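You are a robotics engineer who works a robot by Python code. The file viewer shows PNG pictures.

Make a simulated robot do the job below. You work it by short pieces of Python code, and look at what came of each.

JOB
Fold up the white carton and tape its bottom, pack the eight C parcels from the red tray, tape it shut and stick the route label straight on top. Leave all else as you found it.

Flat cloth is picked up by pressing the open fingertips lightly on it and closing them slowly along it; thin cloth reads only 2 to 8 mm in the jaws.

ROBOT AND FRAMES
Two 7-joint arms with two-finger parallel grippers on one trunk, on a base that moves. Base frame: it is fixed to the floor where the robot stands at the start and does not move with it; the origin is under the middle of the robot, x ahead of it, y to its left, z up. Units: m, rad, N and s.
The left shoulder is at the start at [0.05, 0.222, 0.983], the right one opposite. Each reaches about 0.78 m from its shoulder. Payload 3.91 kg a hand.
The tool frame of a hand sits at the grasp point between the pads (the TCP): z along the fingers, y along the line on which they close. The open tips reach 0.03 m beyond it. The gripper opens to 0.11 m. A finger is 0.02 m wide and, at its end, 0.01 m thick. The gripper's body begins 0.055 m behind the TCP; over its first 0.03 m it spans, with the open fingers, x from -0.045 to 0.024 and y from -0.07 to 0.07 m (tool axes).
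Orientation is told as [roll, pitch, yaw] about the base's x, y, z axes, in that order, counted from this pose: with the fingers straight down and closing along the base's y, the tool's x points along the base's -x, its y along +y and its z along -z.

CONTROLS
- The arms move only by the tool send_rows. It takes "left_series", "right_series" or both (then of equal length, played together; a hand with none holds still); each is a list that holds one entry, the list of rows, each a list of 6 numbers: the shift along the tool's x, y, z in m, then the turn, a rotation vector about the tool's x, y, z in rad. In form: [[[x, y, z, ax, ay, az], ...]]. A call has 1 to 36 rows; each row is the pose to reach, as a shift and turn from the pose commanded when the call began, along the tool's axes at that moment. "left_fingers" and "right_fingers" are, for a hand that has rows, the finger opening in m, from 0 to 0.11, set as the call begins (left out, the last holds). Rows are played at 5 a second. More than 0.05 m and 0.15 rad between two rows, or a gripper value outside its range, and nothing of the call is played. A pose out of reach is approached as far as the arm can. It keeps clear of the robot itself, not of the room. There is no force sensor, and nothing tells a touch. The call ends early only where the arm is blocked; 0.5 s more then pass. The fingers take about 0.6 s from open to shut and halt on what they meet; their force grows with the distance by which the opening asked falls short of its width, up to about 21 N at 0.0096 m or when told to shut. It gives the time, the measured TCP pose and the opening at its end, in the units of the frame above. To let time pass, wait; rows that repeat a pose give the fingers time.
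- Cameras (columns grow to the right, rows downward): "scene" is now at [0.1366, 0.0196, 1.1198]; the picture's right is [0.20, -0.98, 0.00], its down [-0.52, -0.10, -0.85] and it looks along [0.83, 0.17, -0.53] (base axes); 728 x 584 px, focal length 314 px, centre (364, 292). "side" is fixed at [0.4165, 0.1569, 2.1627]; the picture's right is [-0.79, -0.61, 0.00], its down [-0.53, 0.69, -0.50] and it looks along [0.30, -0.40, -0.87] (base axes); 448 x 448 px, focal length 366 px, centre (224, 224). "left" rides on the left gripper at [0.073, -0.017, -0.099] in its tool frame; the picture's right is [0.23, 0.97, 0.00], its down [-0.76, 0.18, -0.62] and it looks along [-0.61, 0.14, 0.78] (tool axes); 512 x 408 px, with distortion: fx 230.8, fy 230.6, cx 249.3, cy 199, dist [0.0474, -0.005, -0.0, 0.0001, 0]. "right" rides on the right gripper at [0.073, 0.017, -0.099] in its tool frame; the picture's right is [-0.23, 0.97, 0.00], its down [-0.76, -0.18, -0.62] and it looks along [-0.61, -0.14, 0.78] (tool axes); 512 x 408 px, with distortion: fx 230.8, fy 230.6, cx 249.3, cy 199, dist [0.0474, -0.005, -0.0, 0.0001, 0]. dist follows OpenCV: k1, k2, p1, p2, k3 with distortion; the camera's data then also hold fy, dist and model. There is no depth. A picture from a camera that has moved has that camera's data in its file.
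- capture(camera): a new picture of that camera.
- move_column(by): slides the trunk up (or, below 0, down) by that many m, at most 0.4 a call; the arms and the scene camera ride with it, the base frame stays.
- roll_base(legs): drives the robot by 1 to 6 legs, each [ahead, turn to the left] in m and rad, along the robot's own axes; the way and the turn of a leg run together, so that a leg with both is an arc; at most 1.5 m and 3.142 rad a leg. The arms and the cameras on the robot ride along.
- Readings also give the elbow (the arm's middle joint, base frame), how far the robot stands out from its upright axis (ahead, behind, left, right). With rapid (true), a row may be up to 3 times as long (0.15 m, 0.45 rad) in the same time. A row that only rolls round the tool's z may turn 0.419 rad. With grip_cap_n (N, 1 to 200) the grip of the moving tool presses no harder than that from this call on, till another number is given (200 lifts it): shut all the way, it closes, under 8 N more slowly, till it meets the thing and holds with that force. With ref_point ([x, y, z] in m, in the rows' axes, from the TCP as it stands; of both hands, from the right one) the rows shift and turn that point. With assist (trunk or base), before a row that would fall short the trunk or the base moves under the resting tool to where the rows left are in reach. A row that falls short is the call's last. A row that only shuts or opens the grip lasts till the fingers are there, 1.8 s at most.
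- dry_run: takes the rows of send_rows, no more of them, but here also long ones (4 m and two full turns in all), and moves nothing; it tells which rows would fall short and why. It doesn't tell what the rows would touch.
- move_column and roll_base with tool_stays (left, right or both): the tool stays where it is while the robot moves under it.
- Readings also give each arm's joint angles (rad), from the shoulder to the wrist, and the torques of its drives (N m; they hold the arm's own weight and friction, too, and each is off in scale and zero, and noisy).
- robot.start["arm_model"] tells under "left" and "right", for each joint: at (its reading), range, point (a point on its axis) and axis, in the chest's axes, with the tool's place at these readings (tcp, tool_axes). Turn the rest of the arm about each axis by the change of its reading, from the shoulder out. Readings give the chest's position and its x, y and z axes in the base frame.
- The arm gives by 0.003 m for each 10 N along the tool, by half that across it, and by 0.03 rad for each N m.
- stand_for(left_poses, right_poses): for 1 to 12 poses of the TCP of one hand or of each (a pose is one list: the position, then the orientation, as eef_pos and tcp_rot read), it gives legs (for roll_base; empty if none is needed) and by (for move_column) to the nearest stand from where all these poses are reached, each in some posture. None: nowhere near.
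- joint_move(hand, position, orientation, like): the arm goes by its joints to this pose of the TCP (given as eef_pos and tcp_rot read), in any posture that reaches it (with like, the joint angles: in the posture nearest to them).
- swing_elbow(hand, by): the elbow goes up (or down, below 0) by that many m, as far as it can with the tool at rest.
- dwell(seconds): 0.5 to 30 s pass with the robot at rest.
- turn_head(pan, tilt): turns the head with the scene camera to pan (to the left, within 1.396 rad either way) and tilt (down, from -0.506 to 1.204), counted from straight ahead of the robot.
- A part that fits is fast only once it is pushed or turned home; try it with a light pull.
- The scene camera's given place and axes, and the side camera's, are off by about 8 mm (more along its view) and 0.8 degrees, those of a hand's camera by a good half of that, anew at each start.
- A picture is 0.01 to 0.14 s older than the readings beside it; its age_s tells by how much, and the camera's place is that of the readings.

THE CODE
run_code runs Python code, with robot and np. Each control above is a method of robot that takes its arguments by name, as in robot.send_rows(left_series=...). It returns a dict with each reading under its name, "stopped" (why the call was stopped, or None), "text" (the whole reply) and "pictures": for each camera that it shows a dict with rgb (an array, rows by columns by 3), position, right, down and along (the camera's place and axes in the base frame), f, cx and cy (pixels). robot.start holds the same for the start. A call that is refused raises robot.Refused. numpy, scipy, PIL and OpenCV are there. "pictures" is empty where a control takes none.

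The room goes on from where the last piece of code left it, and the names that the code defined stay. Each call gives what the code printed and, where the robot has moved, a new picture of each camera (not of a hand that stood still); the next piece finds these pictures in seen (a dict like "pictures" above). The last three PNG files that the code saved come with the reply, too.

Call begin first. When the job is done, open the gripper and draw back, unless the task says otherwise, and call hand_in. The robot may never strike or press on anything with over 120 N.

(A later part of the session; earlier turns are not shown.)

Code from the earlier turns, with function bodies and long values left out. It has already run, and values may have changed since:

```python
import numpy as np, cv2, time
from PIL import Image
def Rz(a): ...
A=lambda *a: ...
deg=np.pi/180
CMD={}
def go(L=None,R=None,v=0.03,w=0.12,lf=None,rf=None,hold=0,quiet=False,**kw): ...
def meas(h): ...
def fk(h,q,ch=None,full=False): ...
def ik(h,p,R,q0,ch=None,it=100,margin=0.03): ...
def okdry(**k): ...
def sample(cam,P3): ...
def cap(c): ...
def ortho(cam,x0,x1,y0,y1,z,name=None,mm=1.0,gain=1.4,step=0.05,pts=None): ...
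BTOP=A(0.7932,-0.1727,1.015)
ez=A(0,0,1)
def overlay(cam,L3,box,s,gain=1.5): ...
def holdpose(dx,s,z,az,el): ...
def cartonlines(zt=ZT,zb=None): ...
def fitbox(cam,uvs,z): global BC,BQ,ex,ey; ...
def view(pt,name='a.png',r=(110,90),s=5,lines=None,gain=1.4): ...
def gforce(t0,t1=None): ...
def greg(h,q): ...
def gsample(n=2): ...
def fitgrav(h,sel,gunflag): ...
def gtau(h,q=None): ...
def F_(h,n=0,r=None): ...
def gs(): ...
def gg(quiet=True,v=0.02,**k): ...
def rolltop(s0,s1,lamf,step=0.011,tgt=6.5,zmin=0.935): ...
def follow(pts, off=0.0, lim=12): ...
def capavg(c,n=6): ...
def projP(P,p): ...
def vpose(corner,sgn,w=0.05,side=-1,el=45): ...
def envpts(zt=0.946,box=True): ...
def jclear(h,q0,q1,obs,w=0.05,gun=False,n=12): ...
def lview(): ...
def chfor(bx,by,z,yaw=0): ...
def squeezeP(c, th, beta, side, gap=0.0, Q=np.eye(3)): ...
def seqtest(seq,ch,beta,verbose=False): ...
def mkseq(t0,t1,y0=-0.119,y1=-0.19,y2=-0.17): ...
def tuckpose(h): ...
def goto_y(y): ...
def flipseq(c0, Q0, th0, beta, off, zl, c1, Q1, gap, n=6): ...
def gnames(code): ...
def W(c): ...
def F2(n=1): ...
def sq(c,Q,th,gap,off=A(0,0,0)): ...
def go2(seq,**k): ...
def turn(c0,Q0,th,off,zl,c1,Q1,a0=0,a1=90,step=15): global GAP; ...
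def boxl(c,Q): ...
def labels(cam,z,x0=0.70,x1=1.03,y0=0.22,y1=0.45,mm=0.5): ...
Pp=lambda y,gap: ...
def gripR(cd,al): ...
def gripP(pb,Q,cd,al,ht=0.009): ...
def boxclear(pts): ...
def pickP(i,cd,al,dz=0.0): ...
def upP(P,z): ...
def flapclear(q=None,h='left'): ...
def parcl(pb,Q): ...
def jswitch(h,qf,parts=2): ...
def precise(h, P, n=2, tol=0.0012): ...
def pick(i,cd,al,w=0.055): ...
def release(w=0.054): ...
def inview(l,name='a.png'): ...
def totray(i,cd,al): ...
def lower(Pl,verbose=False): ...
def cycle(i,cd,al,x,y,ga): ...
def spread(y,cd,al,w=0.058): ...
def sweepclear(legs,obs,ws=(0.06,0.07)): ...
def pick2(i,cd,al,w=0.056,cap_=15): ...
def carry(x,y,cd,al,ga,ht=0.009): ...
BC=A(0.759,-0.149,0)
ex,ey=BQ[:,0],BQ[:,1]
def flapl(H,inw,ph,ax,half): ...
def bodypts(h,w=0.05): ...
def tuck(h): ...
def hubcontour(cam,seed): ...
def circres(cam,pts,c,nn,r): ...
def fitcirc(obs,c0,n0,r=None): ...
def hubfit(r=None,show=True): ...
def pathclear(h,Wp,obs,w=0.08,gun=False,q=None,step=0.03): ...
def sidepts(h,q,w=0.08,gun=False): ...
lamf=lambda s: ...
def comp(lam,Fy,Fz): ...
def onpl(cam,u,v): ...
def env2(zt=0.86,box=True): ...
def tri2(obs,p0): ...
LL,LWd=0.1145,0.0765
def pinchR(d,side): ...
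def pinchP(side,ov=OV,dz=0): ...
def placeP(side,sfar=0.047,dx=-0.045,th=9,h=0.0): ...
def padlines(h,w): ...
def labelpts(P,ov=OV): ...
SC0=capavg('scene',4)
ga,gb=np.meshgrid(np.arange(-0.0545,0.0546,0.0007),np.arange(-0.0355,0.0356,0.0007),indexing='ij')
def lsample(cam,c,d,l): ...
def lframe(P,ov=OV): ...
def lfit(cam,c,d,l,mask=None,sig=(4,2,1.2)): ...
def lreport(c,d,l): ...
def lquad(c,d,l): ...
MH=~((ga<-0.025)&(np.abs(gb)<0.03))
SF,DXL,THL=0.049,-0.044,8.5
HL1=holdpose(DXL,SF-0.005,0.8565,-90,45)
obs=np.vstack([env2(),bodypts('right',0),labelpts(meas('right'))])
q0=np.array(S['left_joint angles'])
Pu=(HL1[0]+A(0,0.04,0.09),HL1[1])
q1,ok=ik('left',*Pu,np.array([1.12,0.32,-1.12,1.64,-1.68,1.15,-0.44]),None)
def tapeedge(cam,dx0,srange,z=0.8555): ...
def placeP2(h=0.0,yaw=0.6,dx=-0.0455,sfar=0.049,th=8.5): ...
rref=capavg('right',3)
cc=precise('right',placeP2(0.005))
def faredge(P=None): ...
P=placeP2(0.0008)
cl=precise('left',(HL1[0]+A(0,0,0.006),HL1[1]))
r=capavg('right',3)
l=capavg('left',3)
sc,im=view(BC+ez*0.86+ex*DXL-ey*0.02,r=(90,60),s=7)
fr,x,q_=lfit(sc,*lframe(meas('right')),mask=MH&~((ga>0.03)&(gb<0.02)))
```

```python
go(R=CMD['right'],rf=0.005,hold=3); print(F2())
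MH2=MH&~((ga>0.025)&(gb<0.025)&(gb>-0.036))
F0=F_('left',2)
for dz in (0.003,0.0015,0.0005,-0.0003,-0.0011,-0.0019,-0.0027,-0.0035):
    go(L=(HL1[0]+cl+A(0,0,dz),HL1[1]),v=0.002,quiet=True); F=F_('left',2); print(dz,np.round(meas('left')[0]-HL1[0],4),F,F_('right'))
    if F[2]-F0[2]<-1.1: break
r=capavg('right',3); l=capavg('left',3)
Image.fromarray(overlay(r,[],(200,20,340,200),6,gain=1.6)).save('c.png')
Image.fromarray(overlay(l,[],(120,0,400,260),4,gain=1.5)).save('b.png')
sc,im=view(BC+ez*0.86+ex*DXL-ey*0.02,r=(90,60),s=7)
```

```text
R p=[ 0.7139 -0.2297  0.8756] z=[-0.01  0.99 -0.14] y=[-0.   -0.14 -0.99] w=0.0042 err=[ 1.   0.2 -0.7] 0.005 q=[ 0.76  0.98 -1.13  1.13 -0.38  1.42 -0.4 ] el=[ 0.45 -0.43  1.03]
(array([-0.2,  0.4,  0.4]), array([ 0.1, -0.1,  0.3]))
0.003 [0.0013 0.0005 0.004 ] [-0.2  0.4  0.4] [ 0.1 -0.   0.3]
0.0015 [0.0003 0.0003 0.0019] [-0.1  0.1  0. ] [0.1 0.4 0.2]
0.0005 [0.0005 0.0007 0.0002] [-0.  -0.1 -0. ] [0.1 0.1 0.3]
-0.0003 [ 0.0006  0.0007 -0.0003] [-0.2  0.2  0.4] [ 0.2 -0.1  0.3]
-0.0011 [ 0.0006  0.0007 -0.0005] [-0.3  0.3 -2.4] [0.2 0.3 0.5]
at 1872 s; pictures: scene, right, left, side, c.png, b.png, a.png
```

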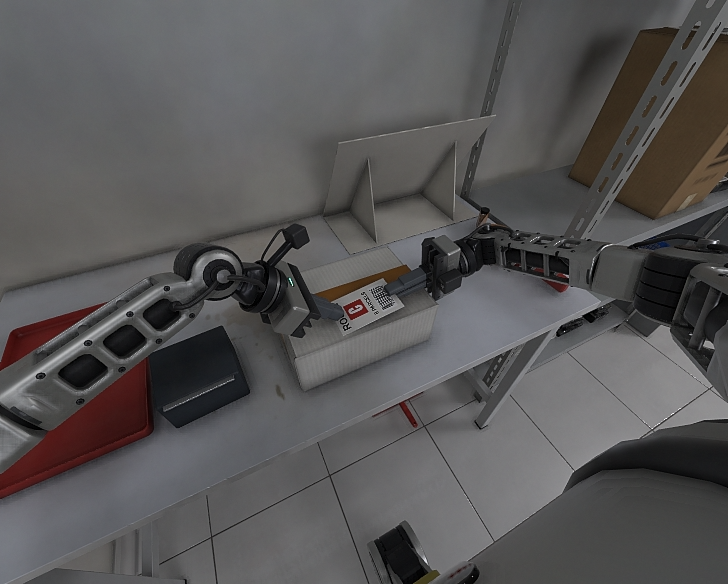

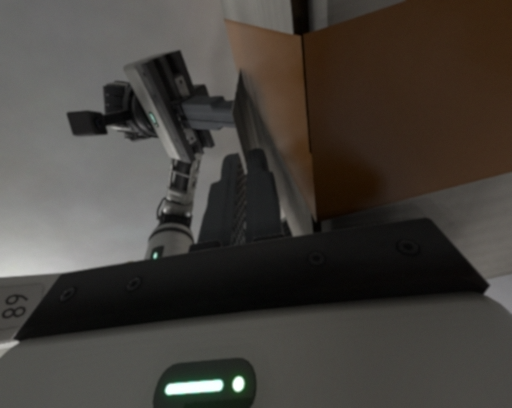

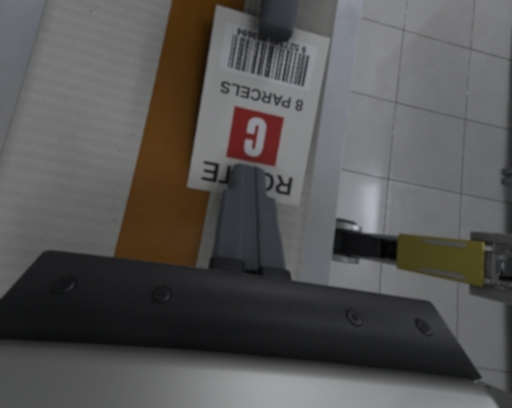

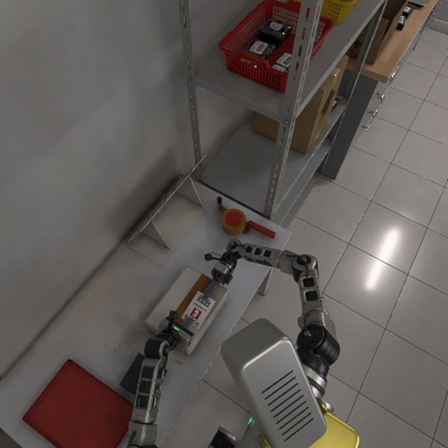

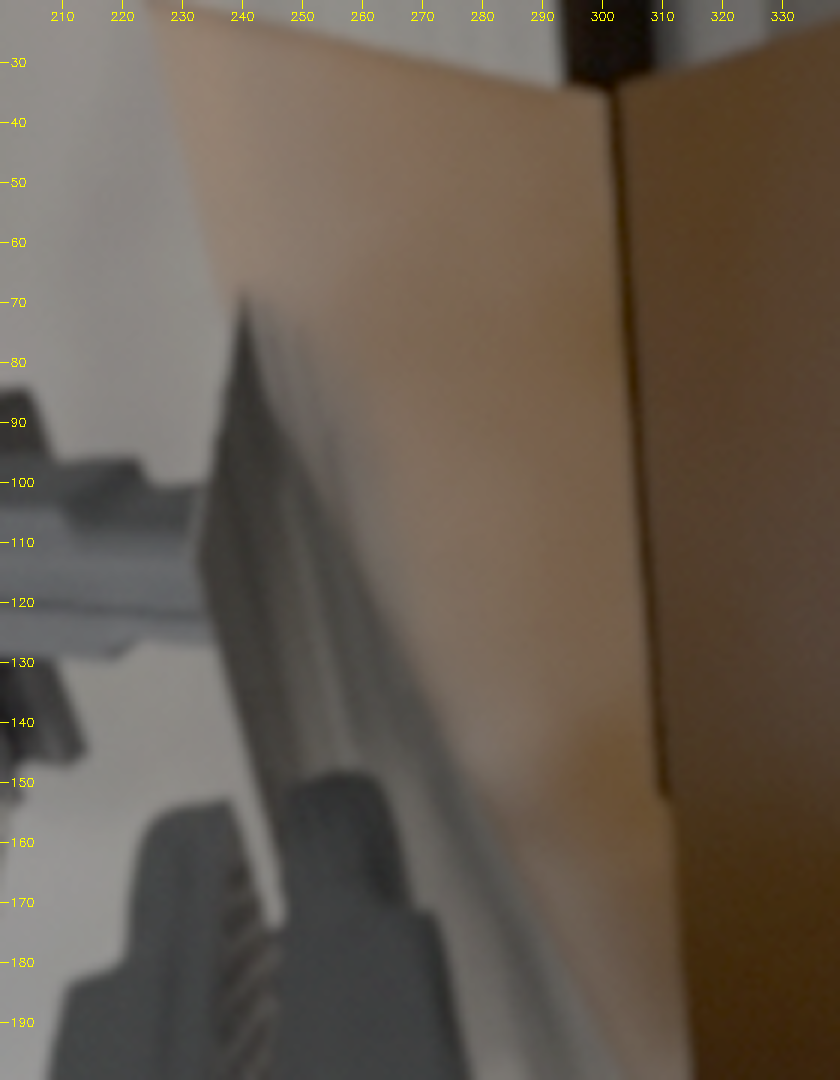

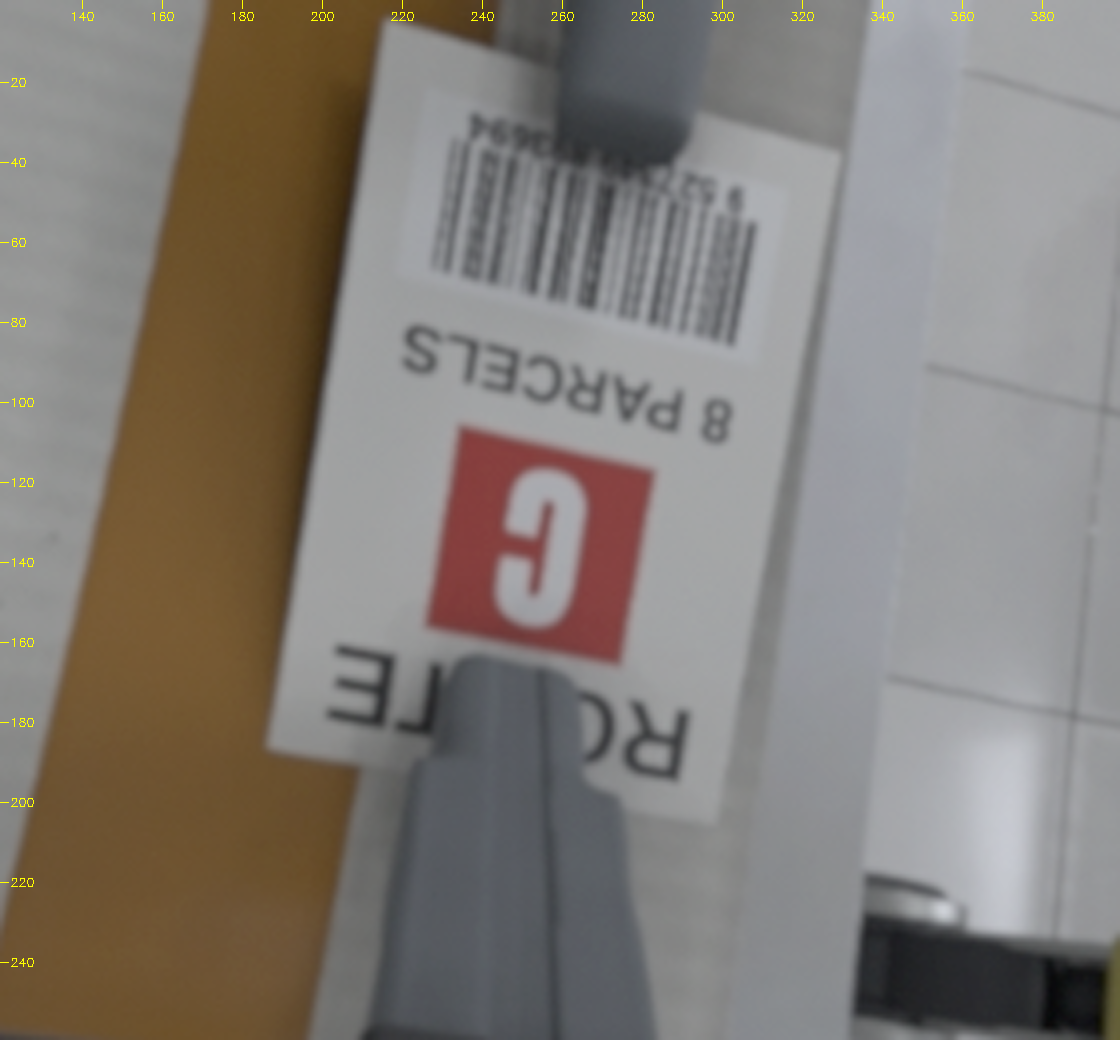

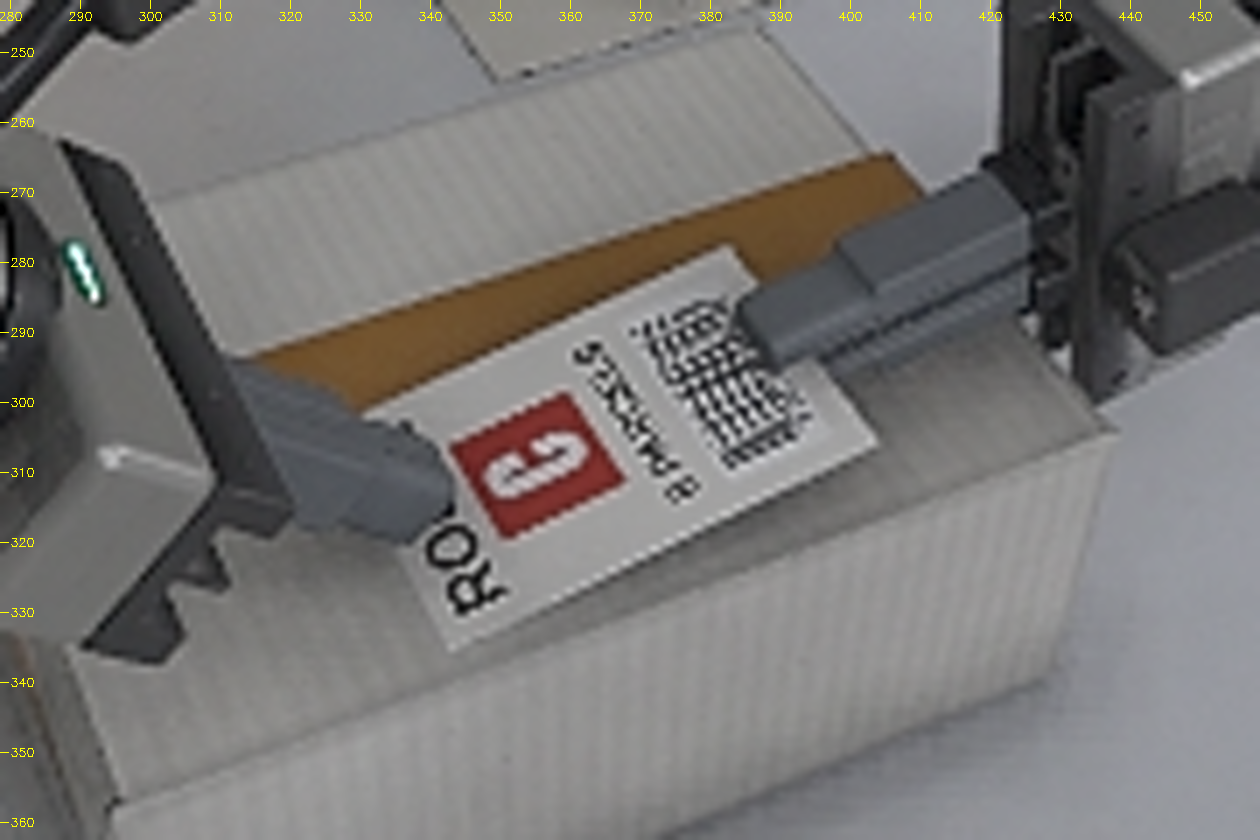

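```python
def tiltframe(th,dx=-0.0436,sfar=0.049):
    d=ey*np.cos(th*deg)-ez*np.sin(th*deg); far=BC+ex*dx+ey*sfar+ez*0.856; return far-d*LL/2,d,-ex
ML=~((ga<-0.03)&(np.abs(gb)<0.02))&~((ga>0.028)&(np.abs(gb)<0.02))
l=capavg('left',2); fr0,x,q_=lfit(l,*tiltframe(7.3),mask=ML); print(x,q_); lreport(*fr0)
p0,R0_=CMD['right']
go(R=(p0-ey*0.006+ez*0.0004,R0_),v=0.001,quiet=True); print(meas('right')[0]-p0,F2())
l=capavg('left',2); fr1,x,q_=lfit(l,*tiltframe(7.0),mask=ML); print(x,q_); lreport(*fr1)
if np.linalg.norm((fr1[0]-fr0[0])[:2])<0.002:
    go(R=(p0-ey*0.022+ez*0.0008,R0_),v=0.001,quiet=True); print(meas('right')[0]-p0,F2())
    robot.dwell(seconds=0.5)
    l=capavg('left',2); fr2,x,q_=lfit(l,*tiltframe(0),mask=ML); print(x,q_); lreport(*fr2)
r=capavg('right',3)
Image.fromarray(overlay(r,[],(200,20,340,200),6,gain=1.6)).save('c.png')
Image.fromarray(overlay(l,[],(120,0,400,260),4,gain=1.5)).save('b.png')
sc,im=view(BC+ez*0.86+ex*DXL-ey*0.02,r=(90,60),s=7)
```

```text
[-0.16  1.3  -0.04] 0.945
dx -0.0449 s -0.0079 z 0.8633 yaw to carton -0.04 deg
[ 0.0017 -0.0063  0.    ] (array([-0.2,  0.3, -2.4]), array([0.1, 0.1, 0.3]))
[-0.09  1.4  -0.08] 0.948
dx -0.0450 s -0.0079 z 0.8630 yaw to carton -0.08 deg
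[ 0.0011 -0.0225  0.0014] (array([ 0.2, -0.8, -1.2]), array([0.1, 0.3, 0.3]))
[0.12 1.31 0.08] 0.959
dx -0.0449 s -0.0081 z 0.8560 yaw to carton 0.07 deg
at 1879 s; pictures: scene, right, side, c.png, b.png, a.png
```

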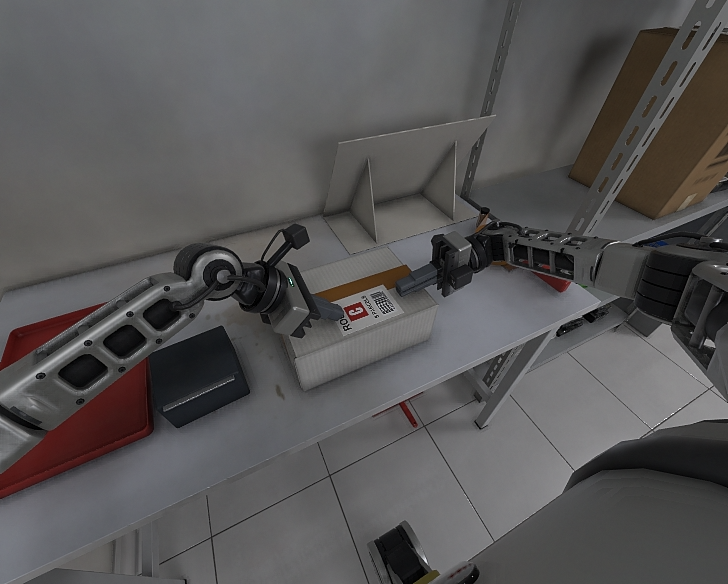

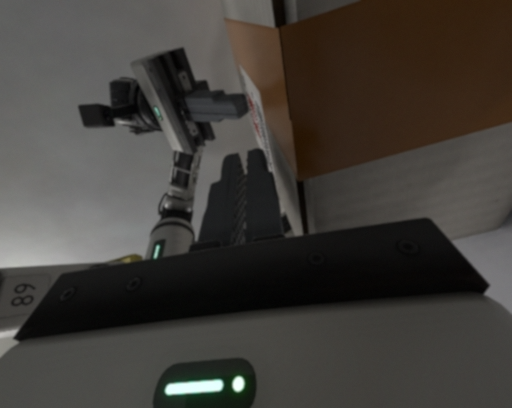

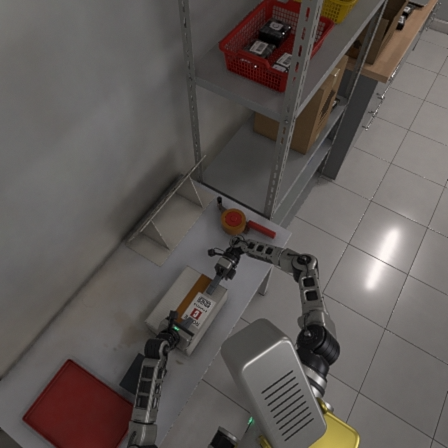

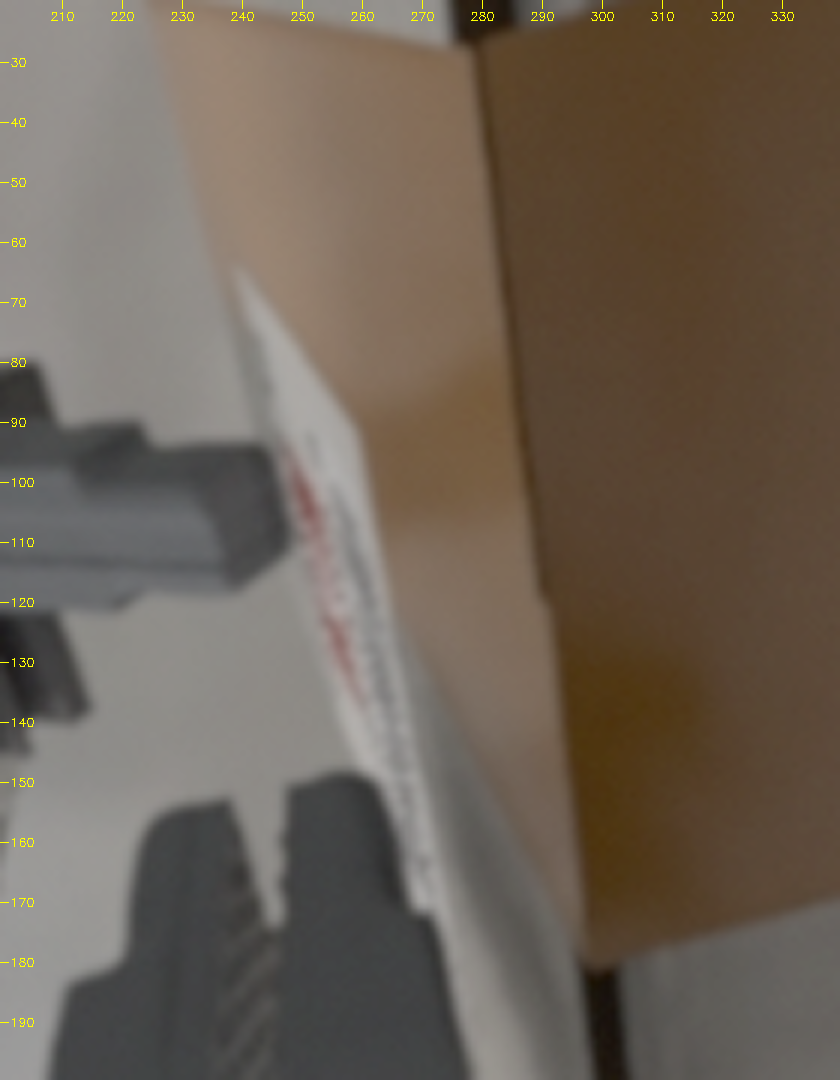

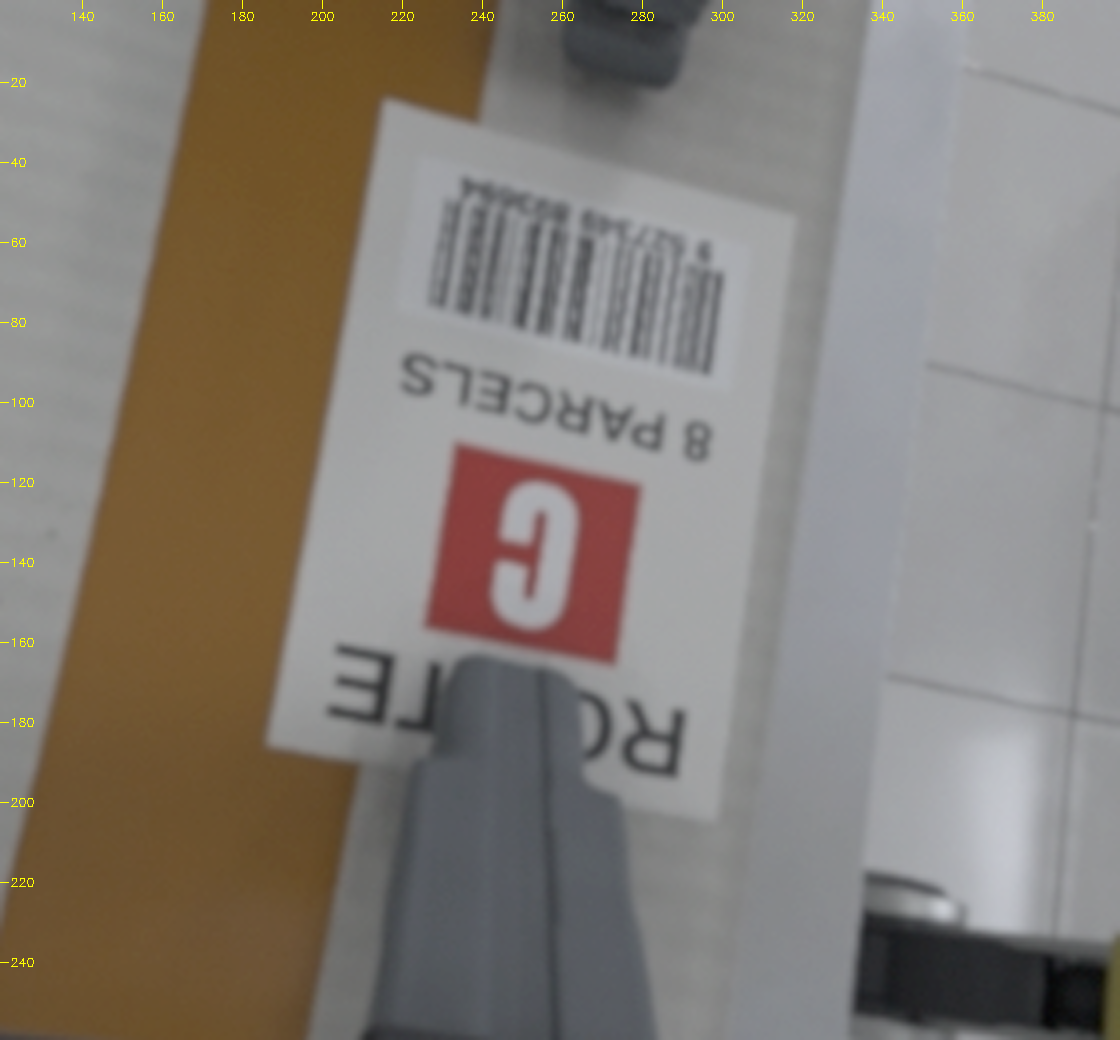

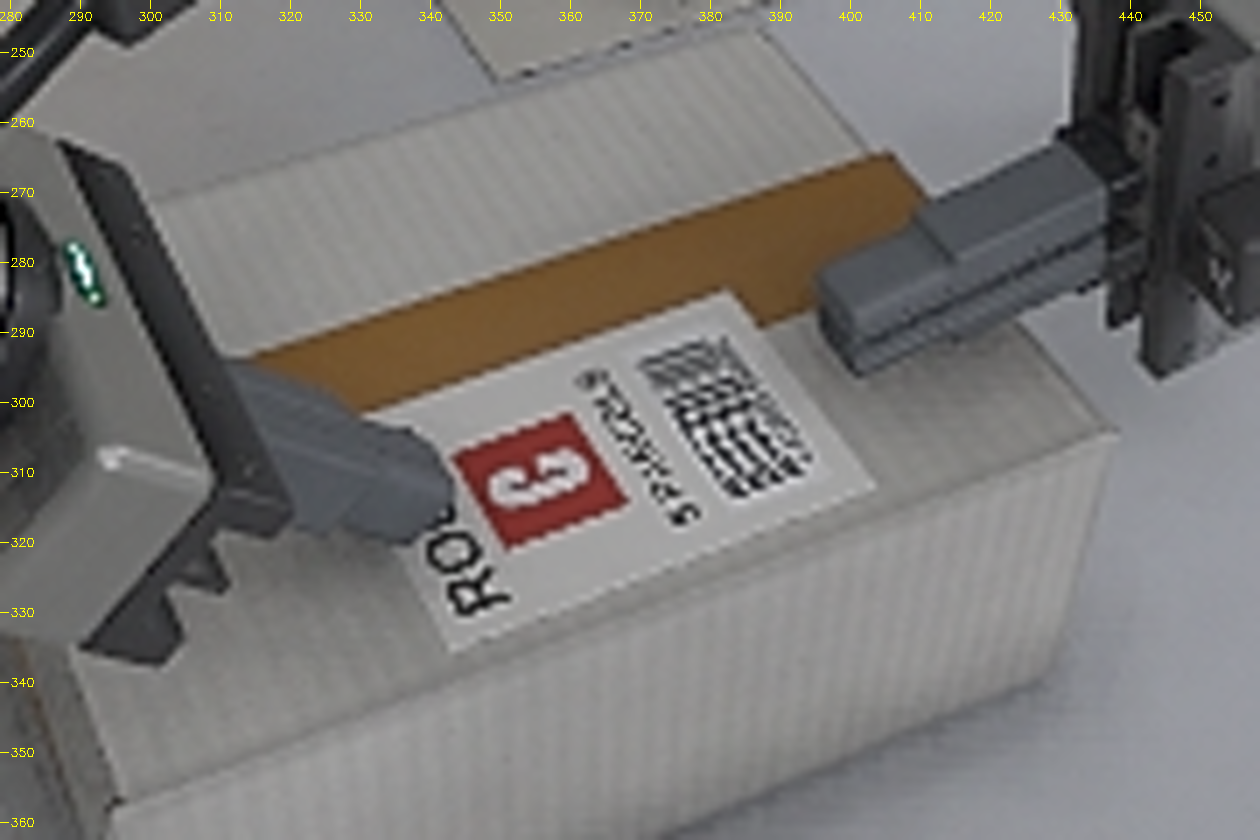

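```python
p0,R0_=CMD['right']
RW=[(p0-ey*0.04+ez*0.02,R0_),(p0-ey*0.10+ez*0.09+A(-0.03,0,0),R0_)]
q=pathclear('right',RW,env2(),w=0.005)
if okdry(R=RW): go(R=RW,v=0.012,quiet=True)
def pressat(dx,s,F_t=11,lift=0.006,dw=0.6,first=False):
    H=holdpose(dx,s,0.856,-90,45)
    if not first: go(L=(H[0]+ez*lift,H[1]),v=0.012,quiet=True)
    z=-0.003
    for k in range(6):
        go(L=(H[0]+ez*z,H[1]),v=0.003,quiet=True); F=F_('left',1)
        if -F[2]>F_t-1.5 or z<-0.012: break
        z-=float(np.clip((F_t+F[2])*0.00045,0.001,0.003))
    robot.dwell(seconds=dw); print(round(dx,3),round(s,3),'cmd',round(z,4),np.round(meas('left')[0]-H[0],4),F)
    go(L=(H[0]+ez*lift,H[1]),v=0.004,quiet=True)
    return z
pressat(DXL,SF-0.005,first=True)
pressat(-0.045,-0.008,F_t=14,dw=1.5)
l=capavg('left',2); ML0=~((ga>-0.03)&(np.abs(gb)<0.02))
sc,im=view(BC+ez*0.86+ex*DXL-ey*0.02,r=(90,60),s=7,lines=[lquad(*fr2)])
print(okdry(L=[holdpose(-0.07,-0.056,0.86,-90,45),holdpose(-0.018,-0.056,0.86,-90,45)]))
```

```text
True [ 0.712 -0.292  0.897] [ 0.81  1.02 -1.11  0.98 -0.37  1.61 -0.4 ] clear 0.018
True [ 0.682 -0.352  0.967] [ 0.84  1.22 -1.07  1.06 -0.31  1.74 -0.32] clear 0.044
-0.044 0.044 cmd -0.0059 [ 0.      0.0001 -0.0021] [ 0.4 -3.5 -9.6]
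-0.045 -0.008 cmd -0.0099 [ 0.0005 -0.0016 -0.0013] [  0.1  -0.7 -12.6]
True
at 1893 s; pictures: scene, right, left, side, a.png
```

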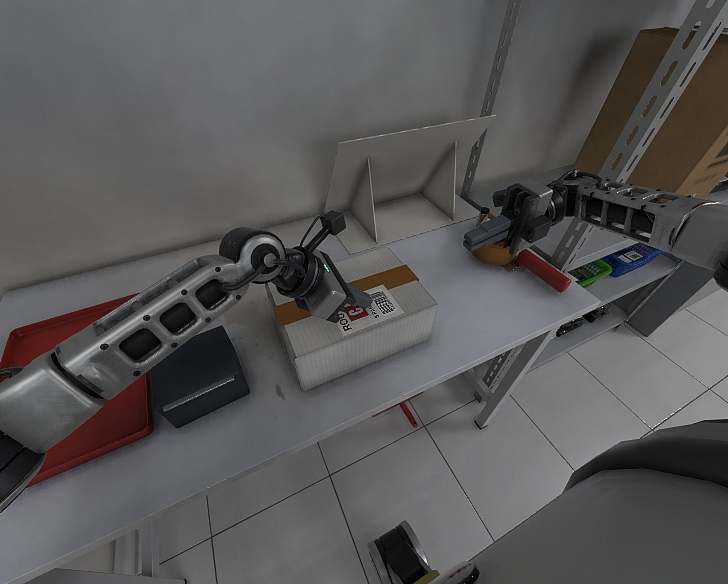

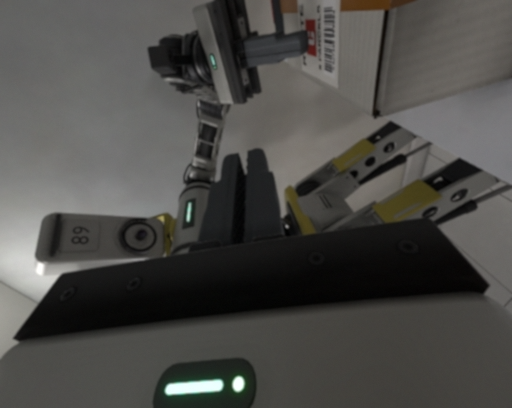

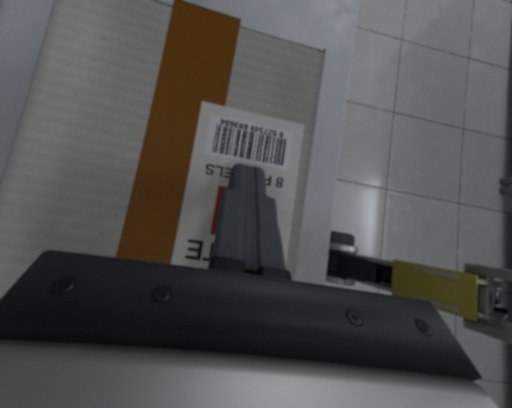

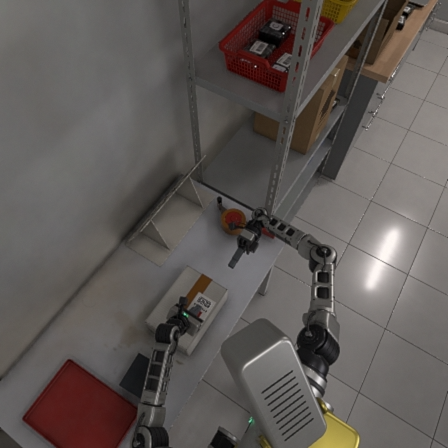

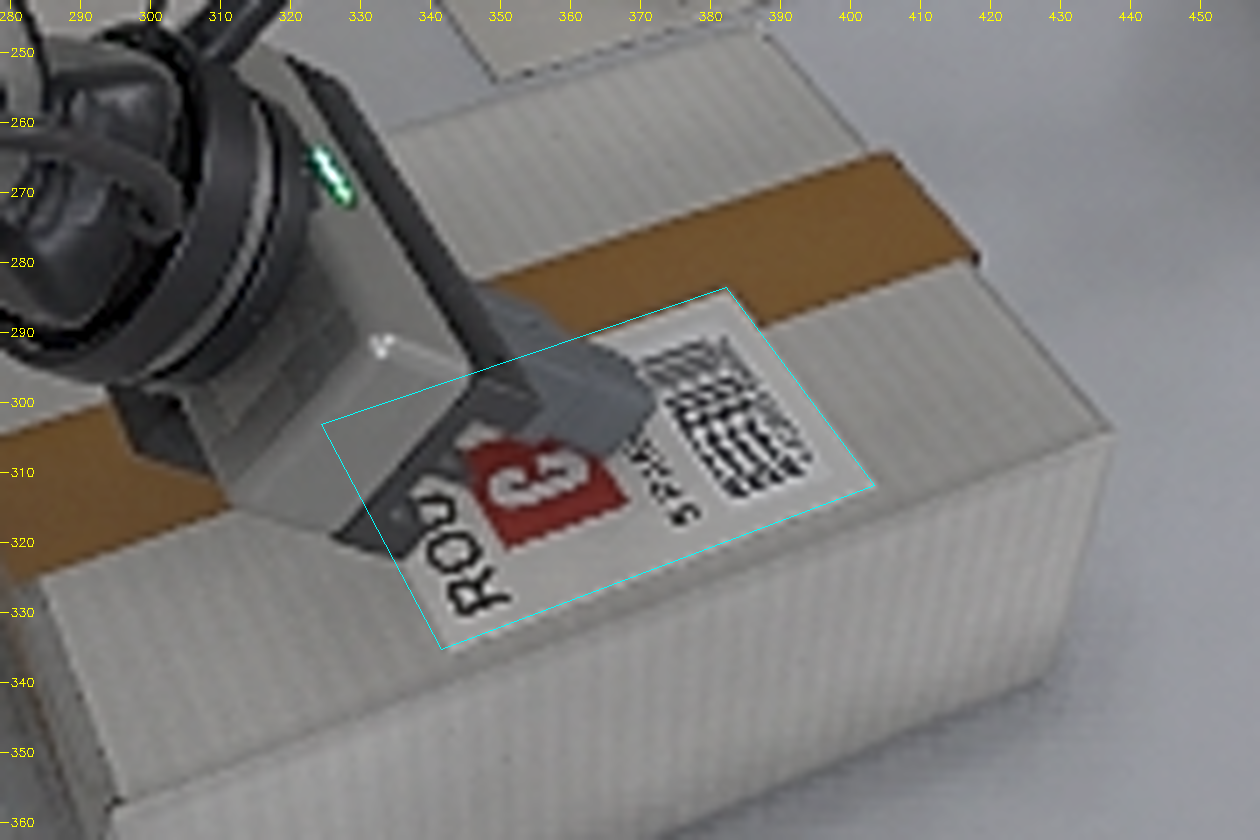

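```python
k=0
for s in (0.038,0.007,-0.023,-0.054):
    for dx in ((-0.070,-0.045,-0.020) if k%2==0 else (-0.020,-0.045,-0.070)):
        H=holdpose(dx,s,0.856,-90,45)
        go(L=(H[0]+ez*0.006,H[1]),v=0.012,quiet=True)
        go(L=(H[0]-ez*0.008,H[1]),v=0.004,hold=3,quiet=True); F=F_('left'); print(dx,s,np.round(meas('left')[0]-H[0],4),F)
        go(L=(H[0]+ez*0.006,H[1]),v=0.007,quiet=True)
    k+=1
H=holdpose(-0.045,0.075,0.90,-90,45); go(L=[upP(CMD['left'],0.91),H],v=0.015,quiet=True); robot.dwell(seconds=0.5)
l=capavg('left',3); fr3,x,q_=lfit(l,*tiltframe(0)); print(x,q_); lreport(*fr3); print(tapeedge(l,0.024,(-0.09,0.09)))
sc=capavg('scene',3); fr4,x,q_=lfit(sc,*tiltframe(0)); print(x,q_); lreport(*fr4); print(tapeedge(sc,0.024,(-0.12,0.03)))
ortho(l,0.645,0.875,-0.31,0.01,0.855,'b.png',mm=0.25,gain=1.3,step=0.02)
ortho(sc,0.645,0.875,-0.31,0.01,0.855,'a.png',mm=0.25,gain=1.3,step=0.02);
```

```text
-0.07 0.038 [ 0.0003  0.0001 -0.001 ] [ 1.  -2.3 -9.7]
-0.045 0.038 [ 0.0001 -0.0012 -0.001 ] [ -0.3  -0.3 -12.1]
-0.02 0.038 [-0.0002  0.0006 -0.0026] [ -0.8  -0.9 -10.1]
-0.02 0.007 [ 0.0002 -0.0012 -0.0004] [  0.5  -1.1 -11. ]
-0.045 0.007 [-0.0004 -0.0007 -0.0019] [ -0.   -0.7 -10.7]
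-0.07 0.007 [ 0.0004 -0.0009 -0.0005] [  0.3  -0.  -10.9]
-0.07 -0.023 [-0.0005  0.     -0.0014] [  0.3   0.3 -10. ]
-0.045 -0.023 [-0.001  -0.0013 -0.0012] [ -0.1  -0.3 -10.2]
-0.02 -0.023 [ 0.0011 -0.0002 -0.001 ] [-0.1 -0.3 -9.1]
-0.02 -0.054 [-0.0016 -0.002  -0.0015] [ -0.3   0.1 -10.1]
-0.045 -0.054 [ 0.0009 -0.0007 -0.0023] [  0.2   0.  -10.5]
-0.07 -0.054 [-0.0008 -0.0024 -0.0025] [ -0.4  -0.2 -10.5]
[-0.37  1.79  0.  ] 0.971
dx -0.0454 s -0.0086 z 0.8560 yaw to carton 0.00 deg
(np.float64(0.0229), np.float64(-0.39), np.float64(0.4))
[-0.37  1.08  0.07] 0.896
dx -0.0447 s -0.0086 z 0.8560 yaw to carton 0.07 deg
(np.float64(0.0243), np.float64(-0.15), np.float64(0.2))
at 1936 s; pictures: scene, left, side, b.png, a.png
```

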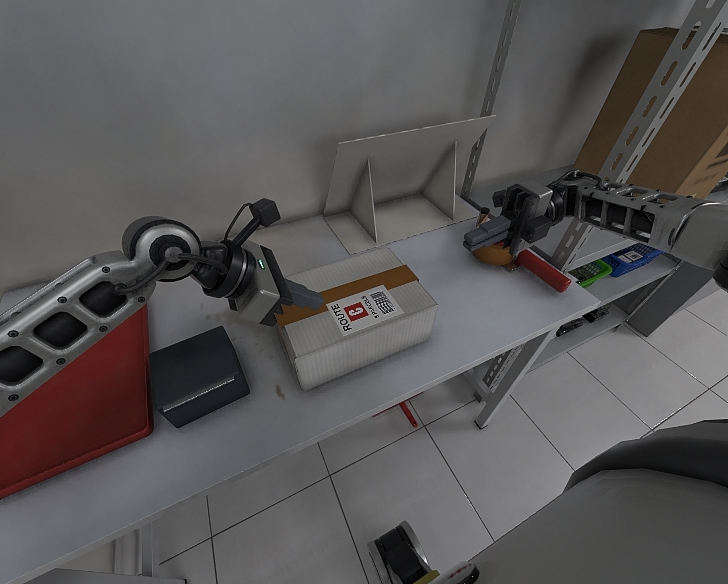

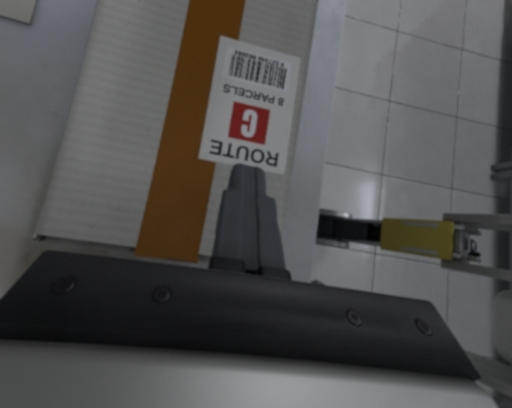

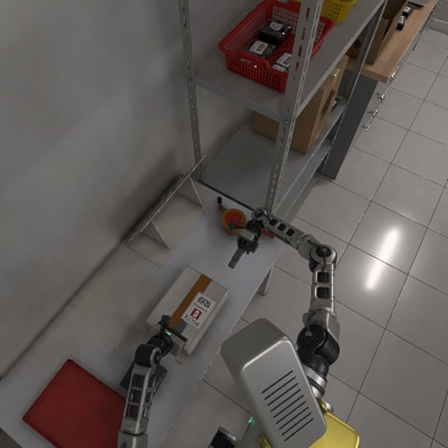

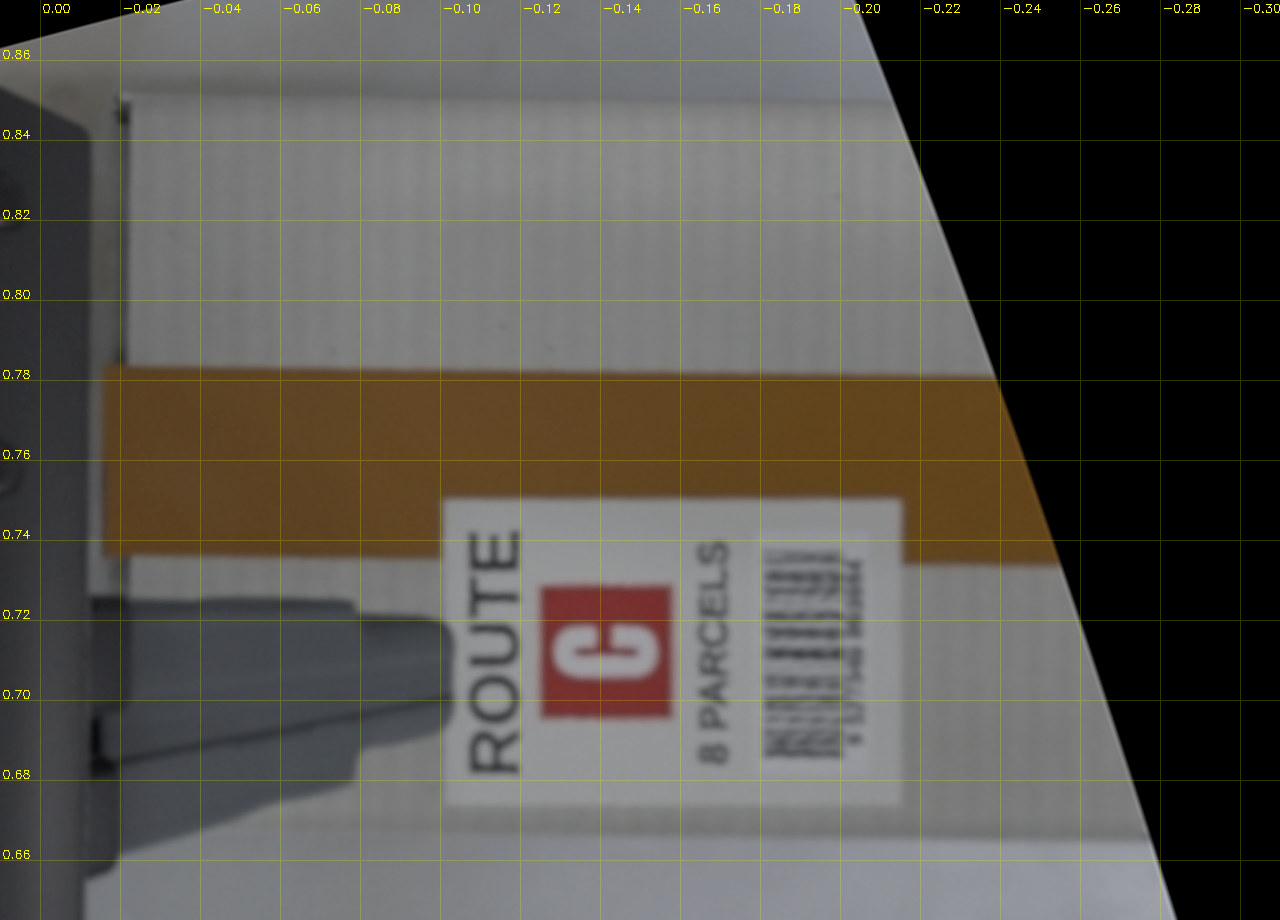

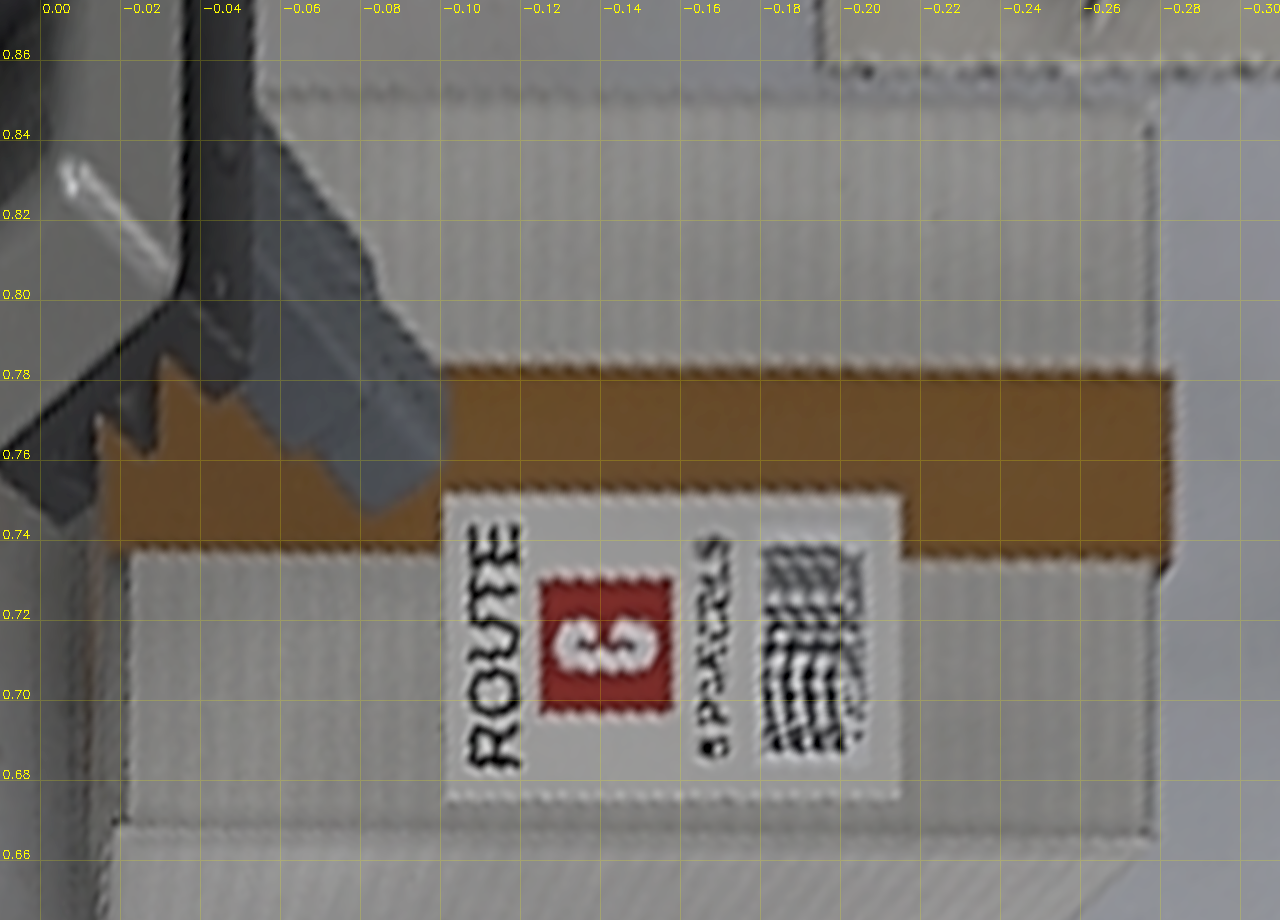

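```python
H=holdpose(-0.045,-0.015,0.856,-90,45)
go(L=(H[0]+ez*0.008,H[1]),v=0.015,quiet=True)
for z in (0.0,-0.0012,-0.0022,-0.0032):
    go(L=(H[0]+ez*z,H[1]),v=0.003,quiet=True); F=F_('left',1); print(z,F)
    if F[2]<-1.8: break
for d in (0.003,0.006,0.009,0.012):
    go(L=(H[0]+ez*z+ey*d,H[1]),v=0.002,quiet=True); print(d,np.round(meas('left')[0]-H[0],4),F_('left',1))
go(L=(H[0]+ez*0.01+ey*0.011,H[1]),v=0.004,quiet=True)
H=holdpose(-0.045,0.075,0.90,-90,45); go(L=[upP(CMD['left'],0.91),H],v=0.015,quiet=True); robot.dwell(seconds=0.5)
sc=capavg('scene',3); fr5,x,q_=lfit(sc,*tiltframe(0)); print(x,q_); lreport(*fr5); print(tapeedge(sc,0.024,(-0.12,0.03)))
ortho(sc,0.645,0.875,-0.31,0.01,0.855,'a.png',mm=0.25,gain=1.3,step=0.02);
```

```text
0.0 [0.  0.3 0. ]
-0.0012 [-0.5  0.6 -1.4]
-0.0022 [-0.2 -0.  -3. ]
0.003 [-0.      0.0024 -0.0014] [ 0.4  2.  -2.7]
0.006 [-0.0005  0.0043 -0.0008] [ 0.1  2.4 -2.4]
0.009 [-0.      0.0066 -0.001 ] [-0.1  2.  -2.5]
0.012 [-0.0011  0.0102 -0.0016] [-0.3  2.  -2.6]
[ 0.46  1.13 -0.02] 0.898
dx -0.0447 s -0.0078 z 0.8560 yaw to carton -0.02 deg
(np.float64(0.0242), np.float64(-0.28), np.float64(0.21))
at 1950 s; pictures: scene, side, a.png
```

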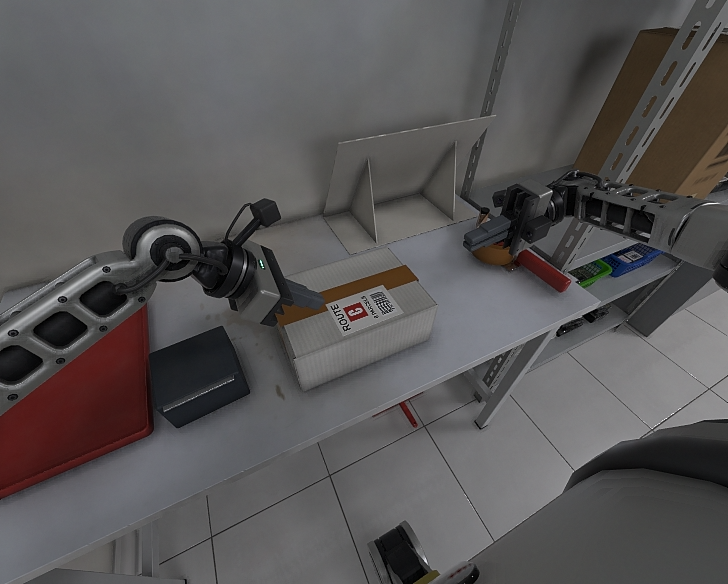

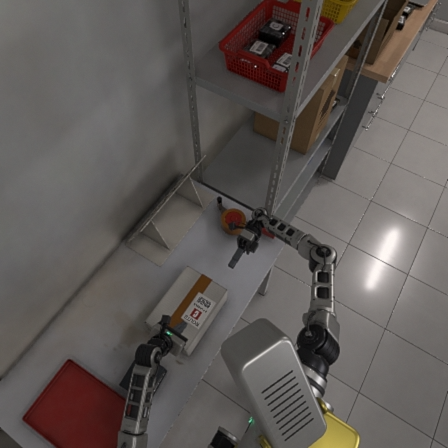

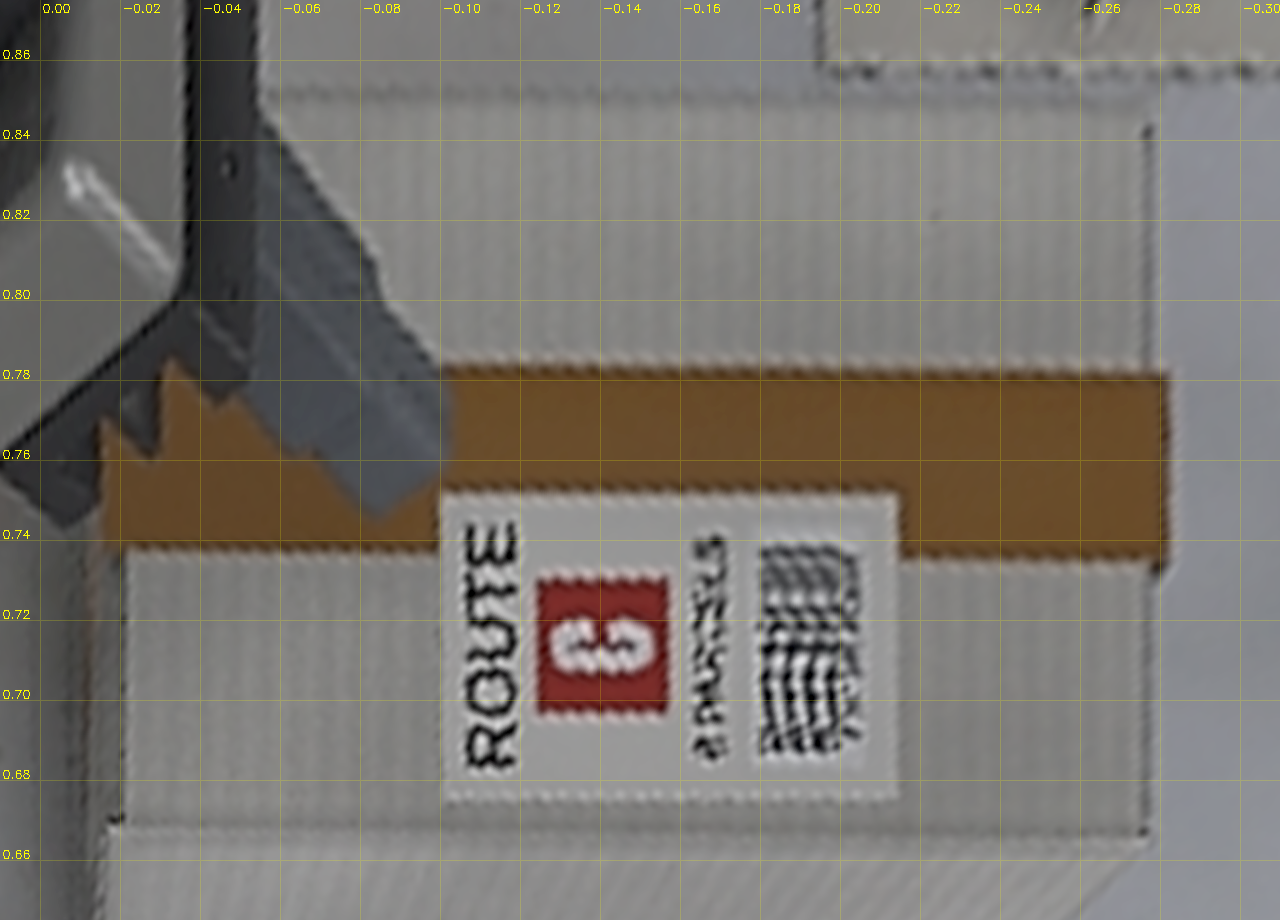

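```python
BC=BC+ey*0.0008
s0=robot.start['pictures']; print(s0.keys())
Image.fromarray(s0['scene']['rgb']).resize((1456,1168),Image.LANCZOS).save('a.png')
sd=cap('side')
Image.fromarray(np.hstack([s0['side']['rgb'][120:,0:320],sd['rgb'][120:,0:320]])).resize((1600,820),Image.LANCZOS).save('b.png')
print(BTOP if 'BTOP' in globals() else None)
```

```text
dict_keys(['scene', 'right', 'left', 'side'])
[ 0.7932 -0.1727  1.015 ]
at 1950 s; pictures: a.png, b.png
```

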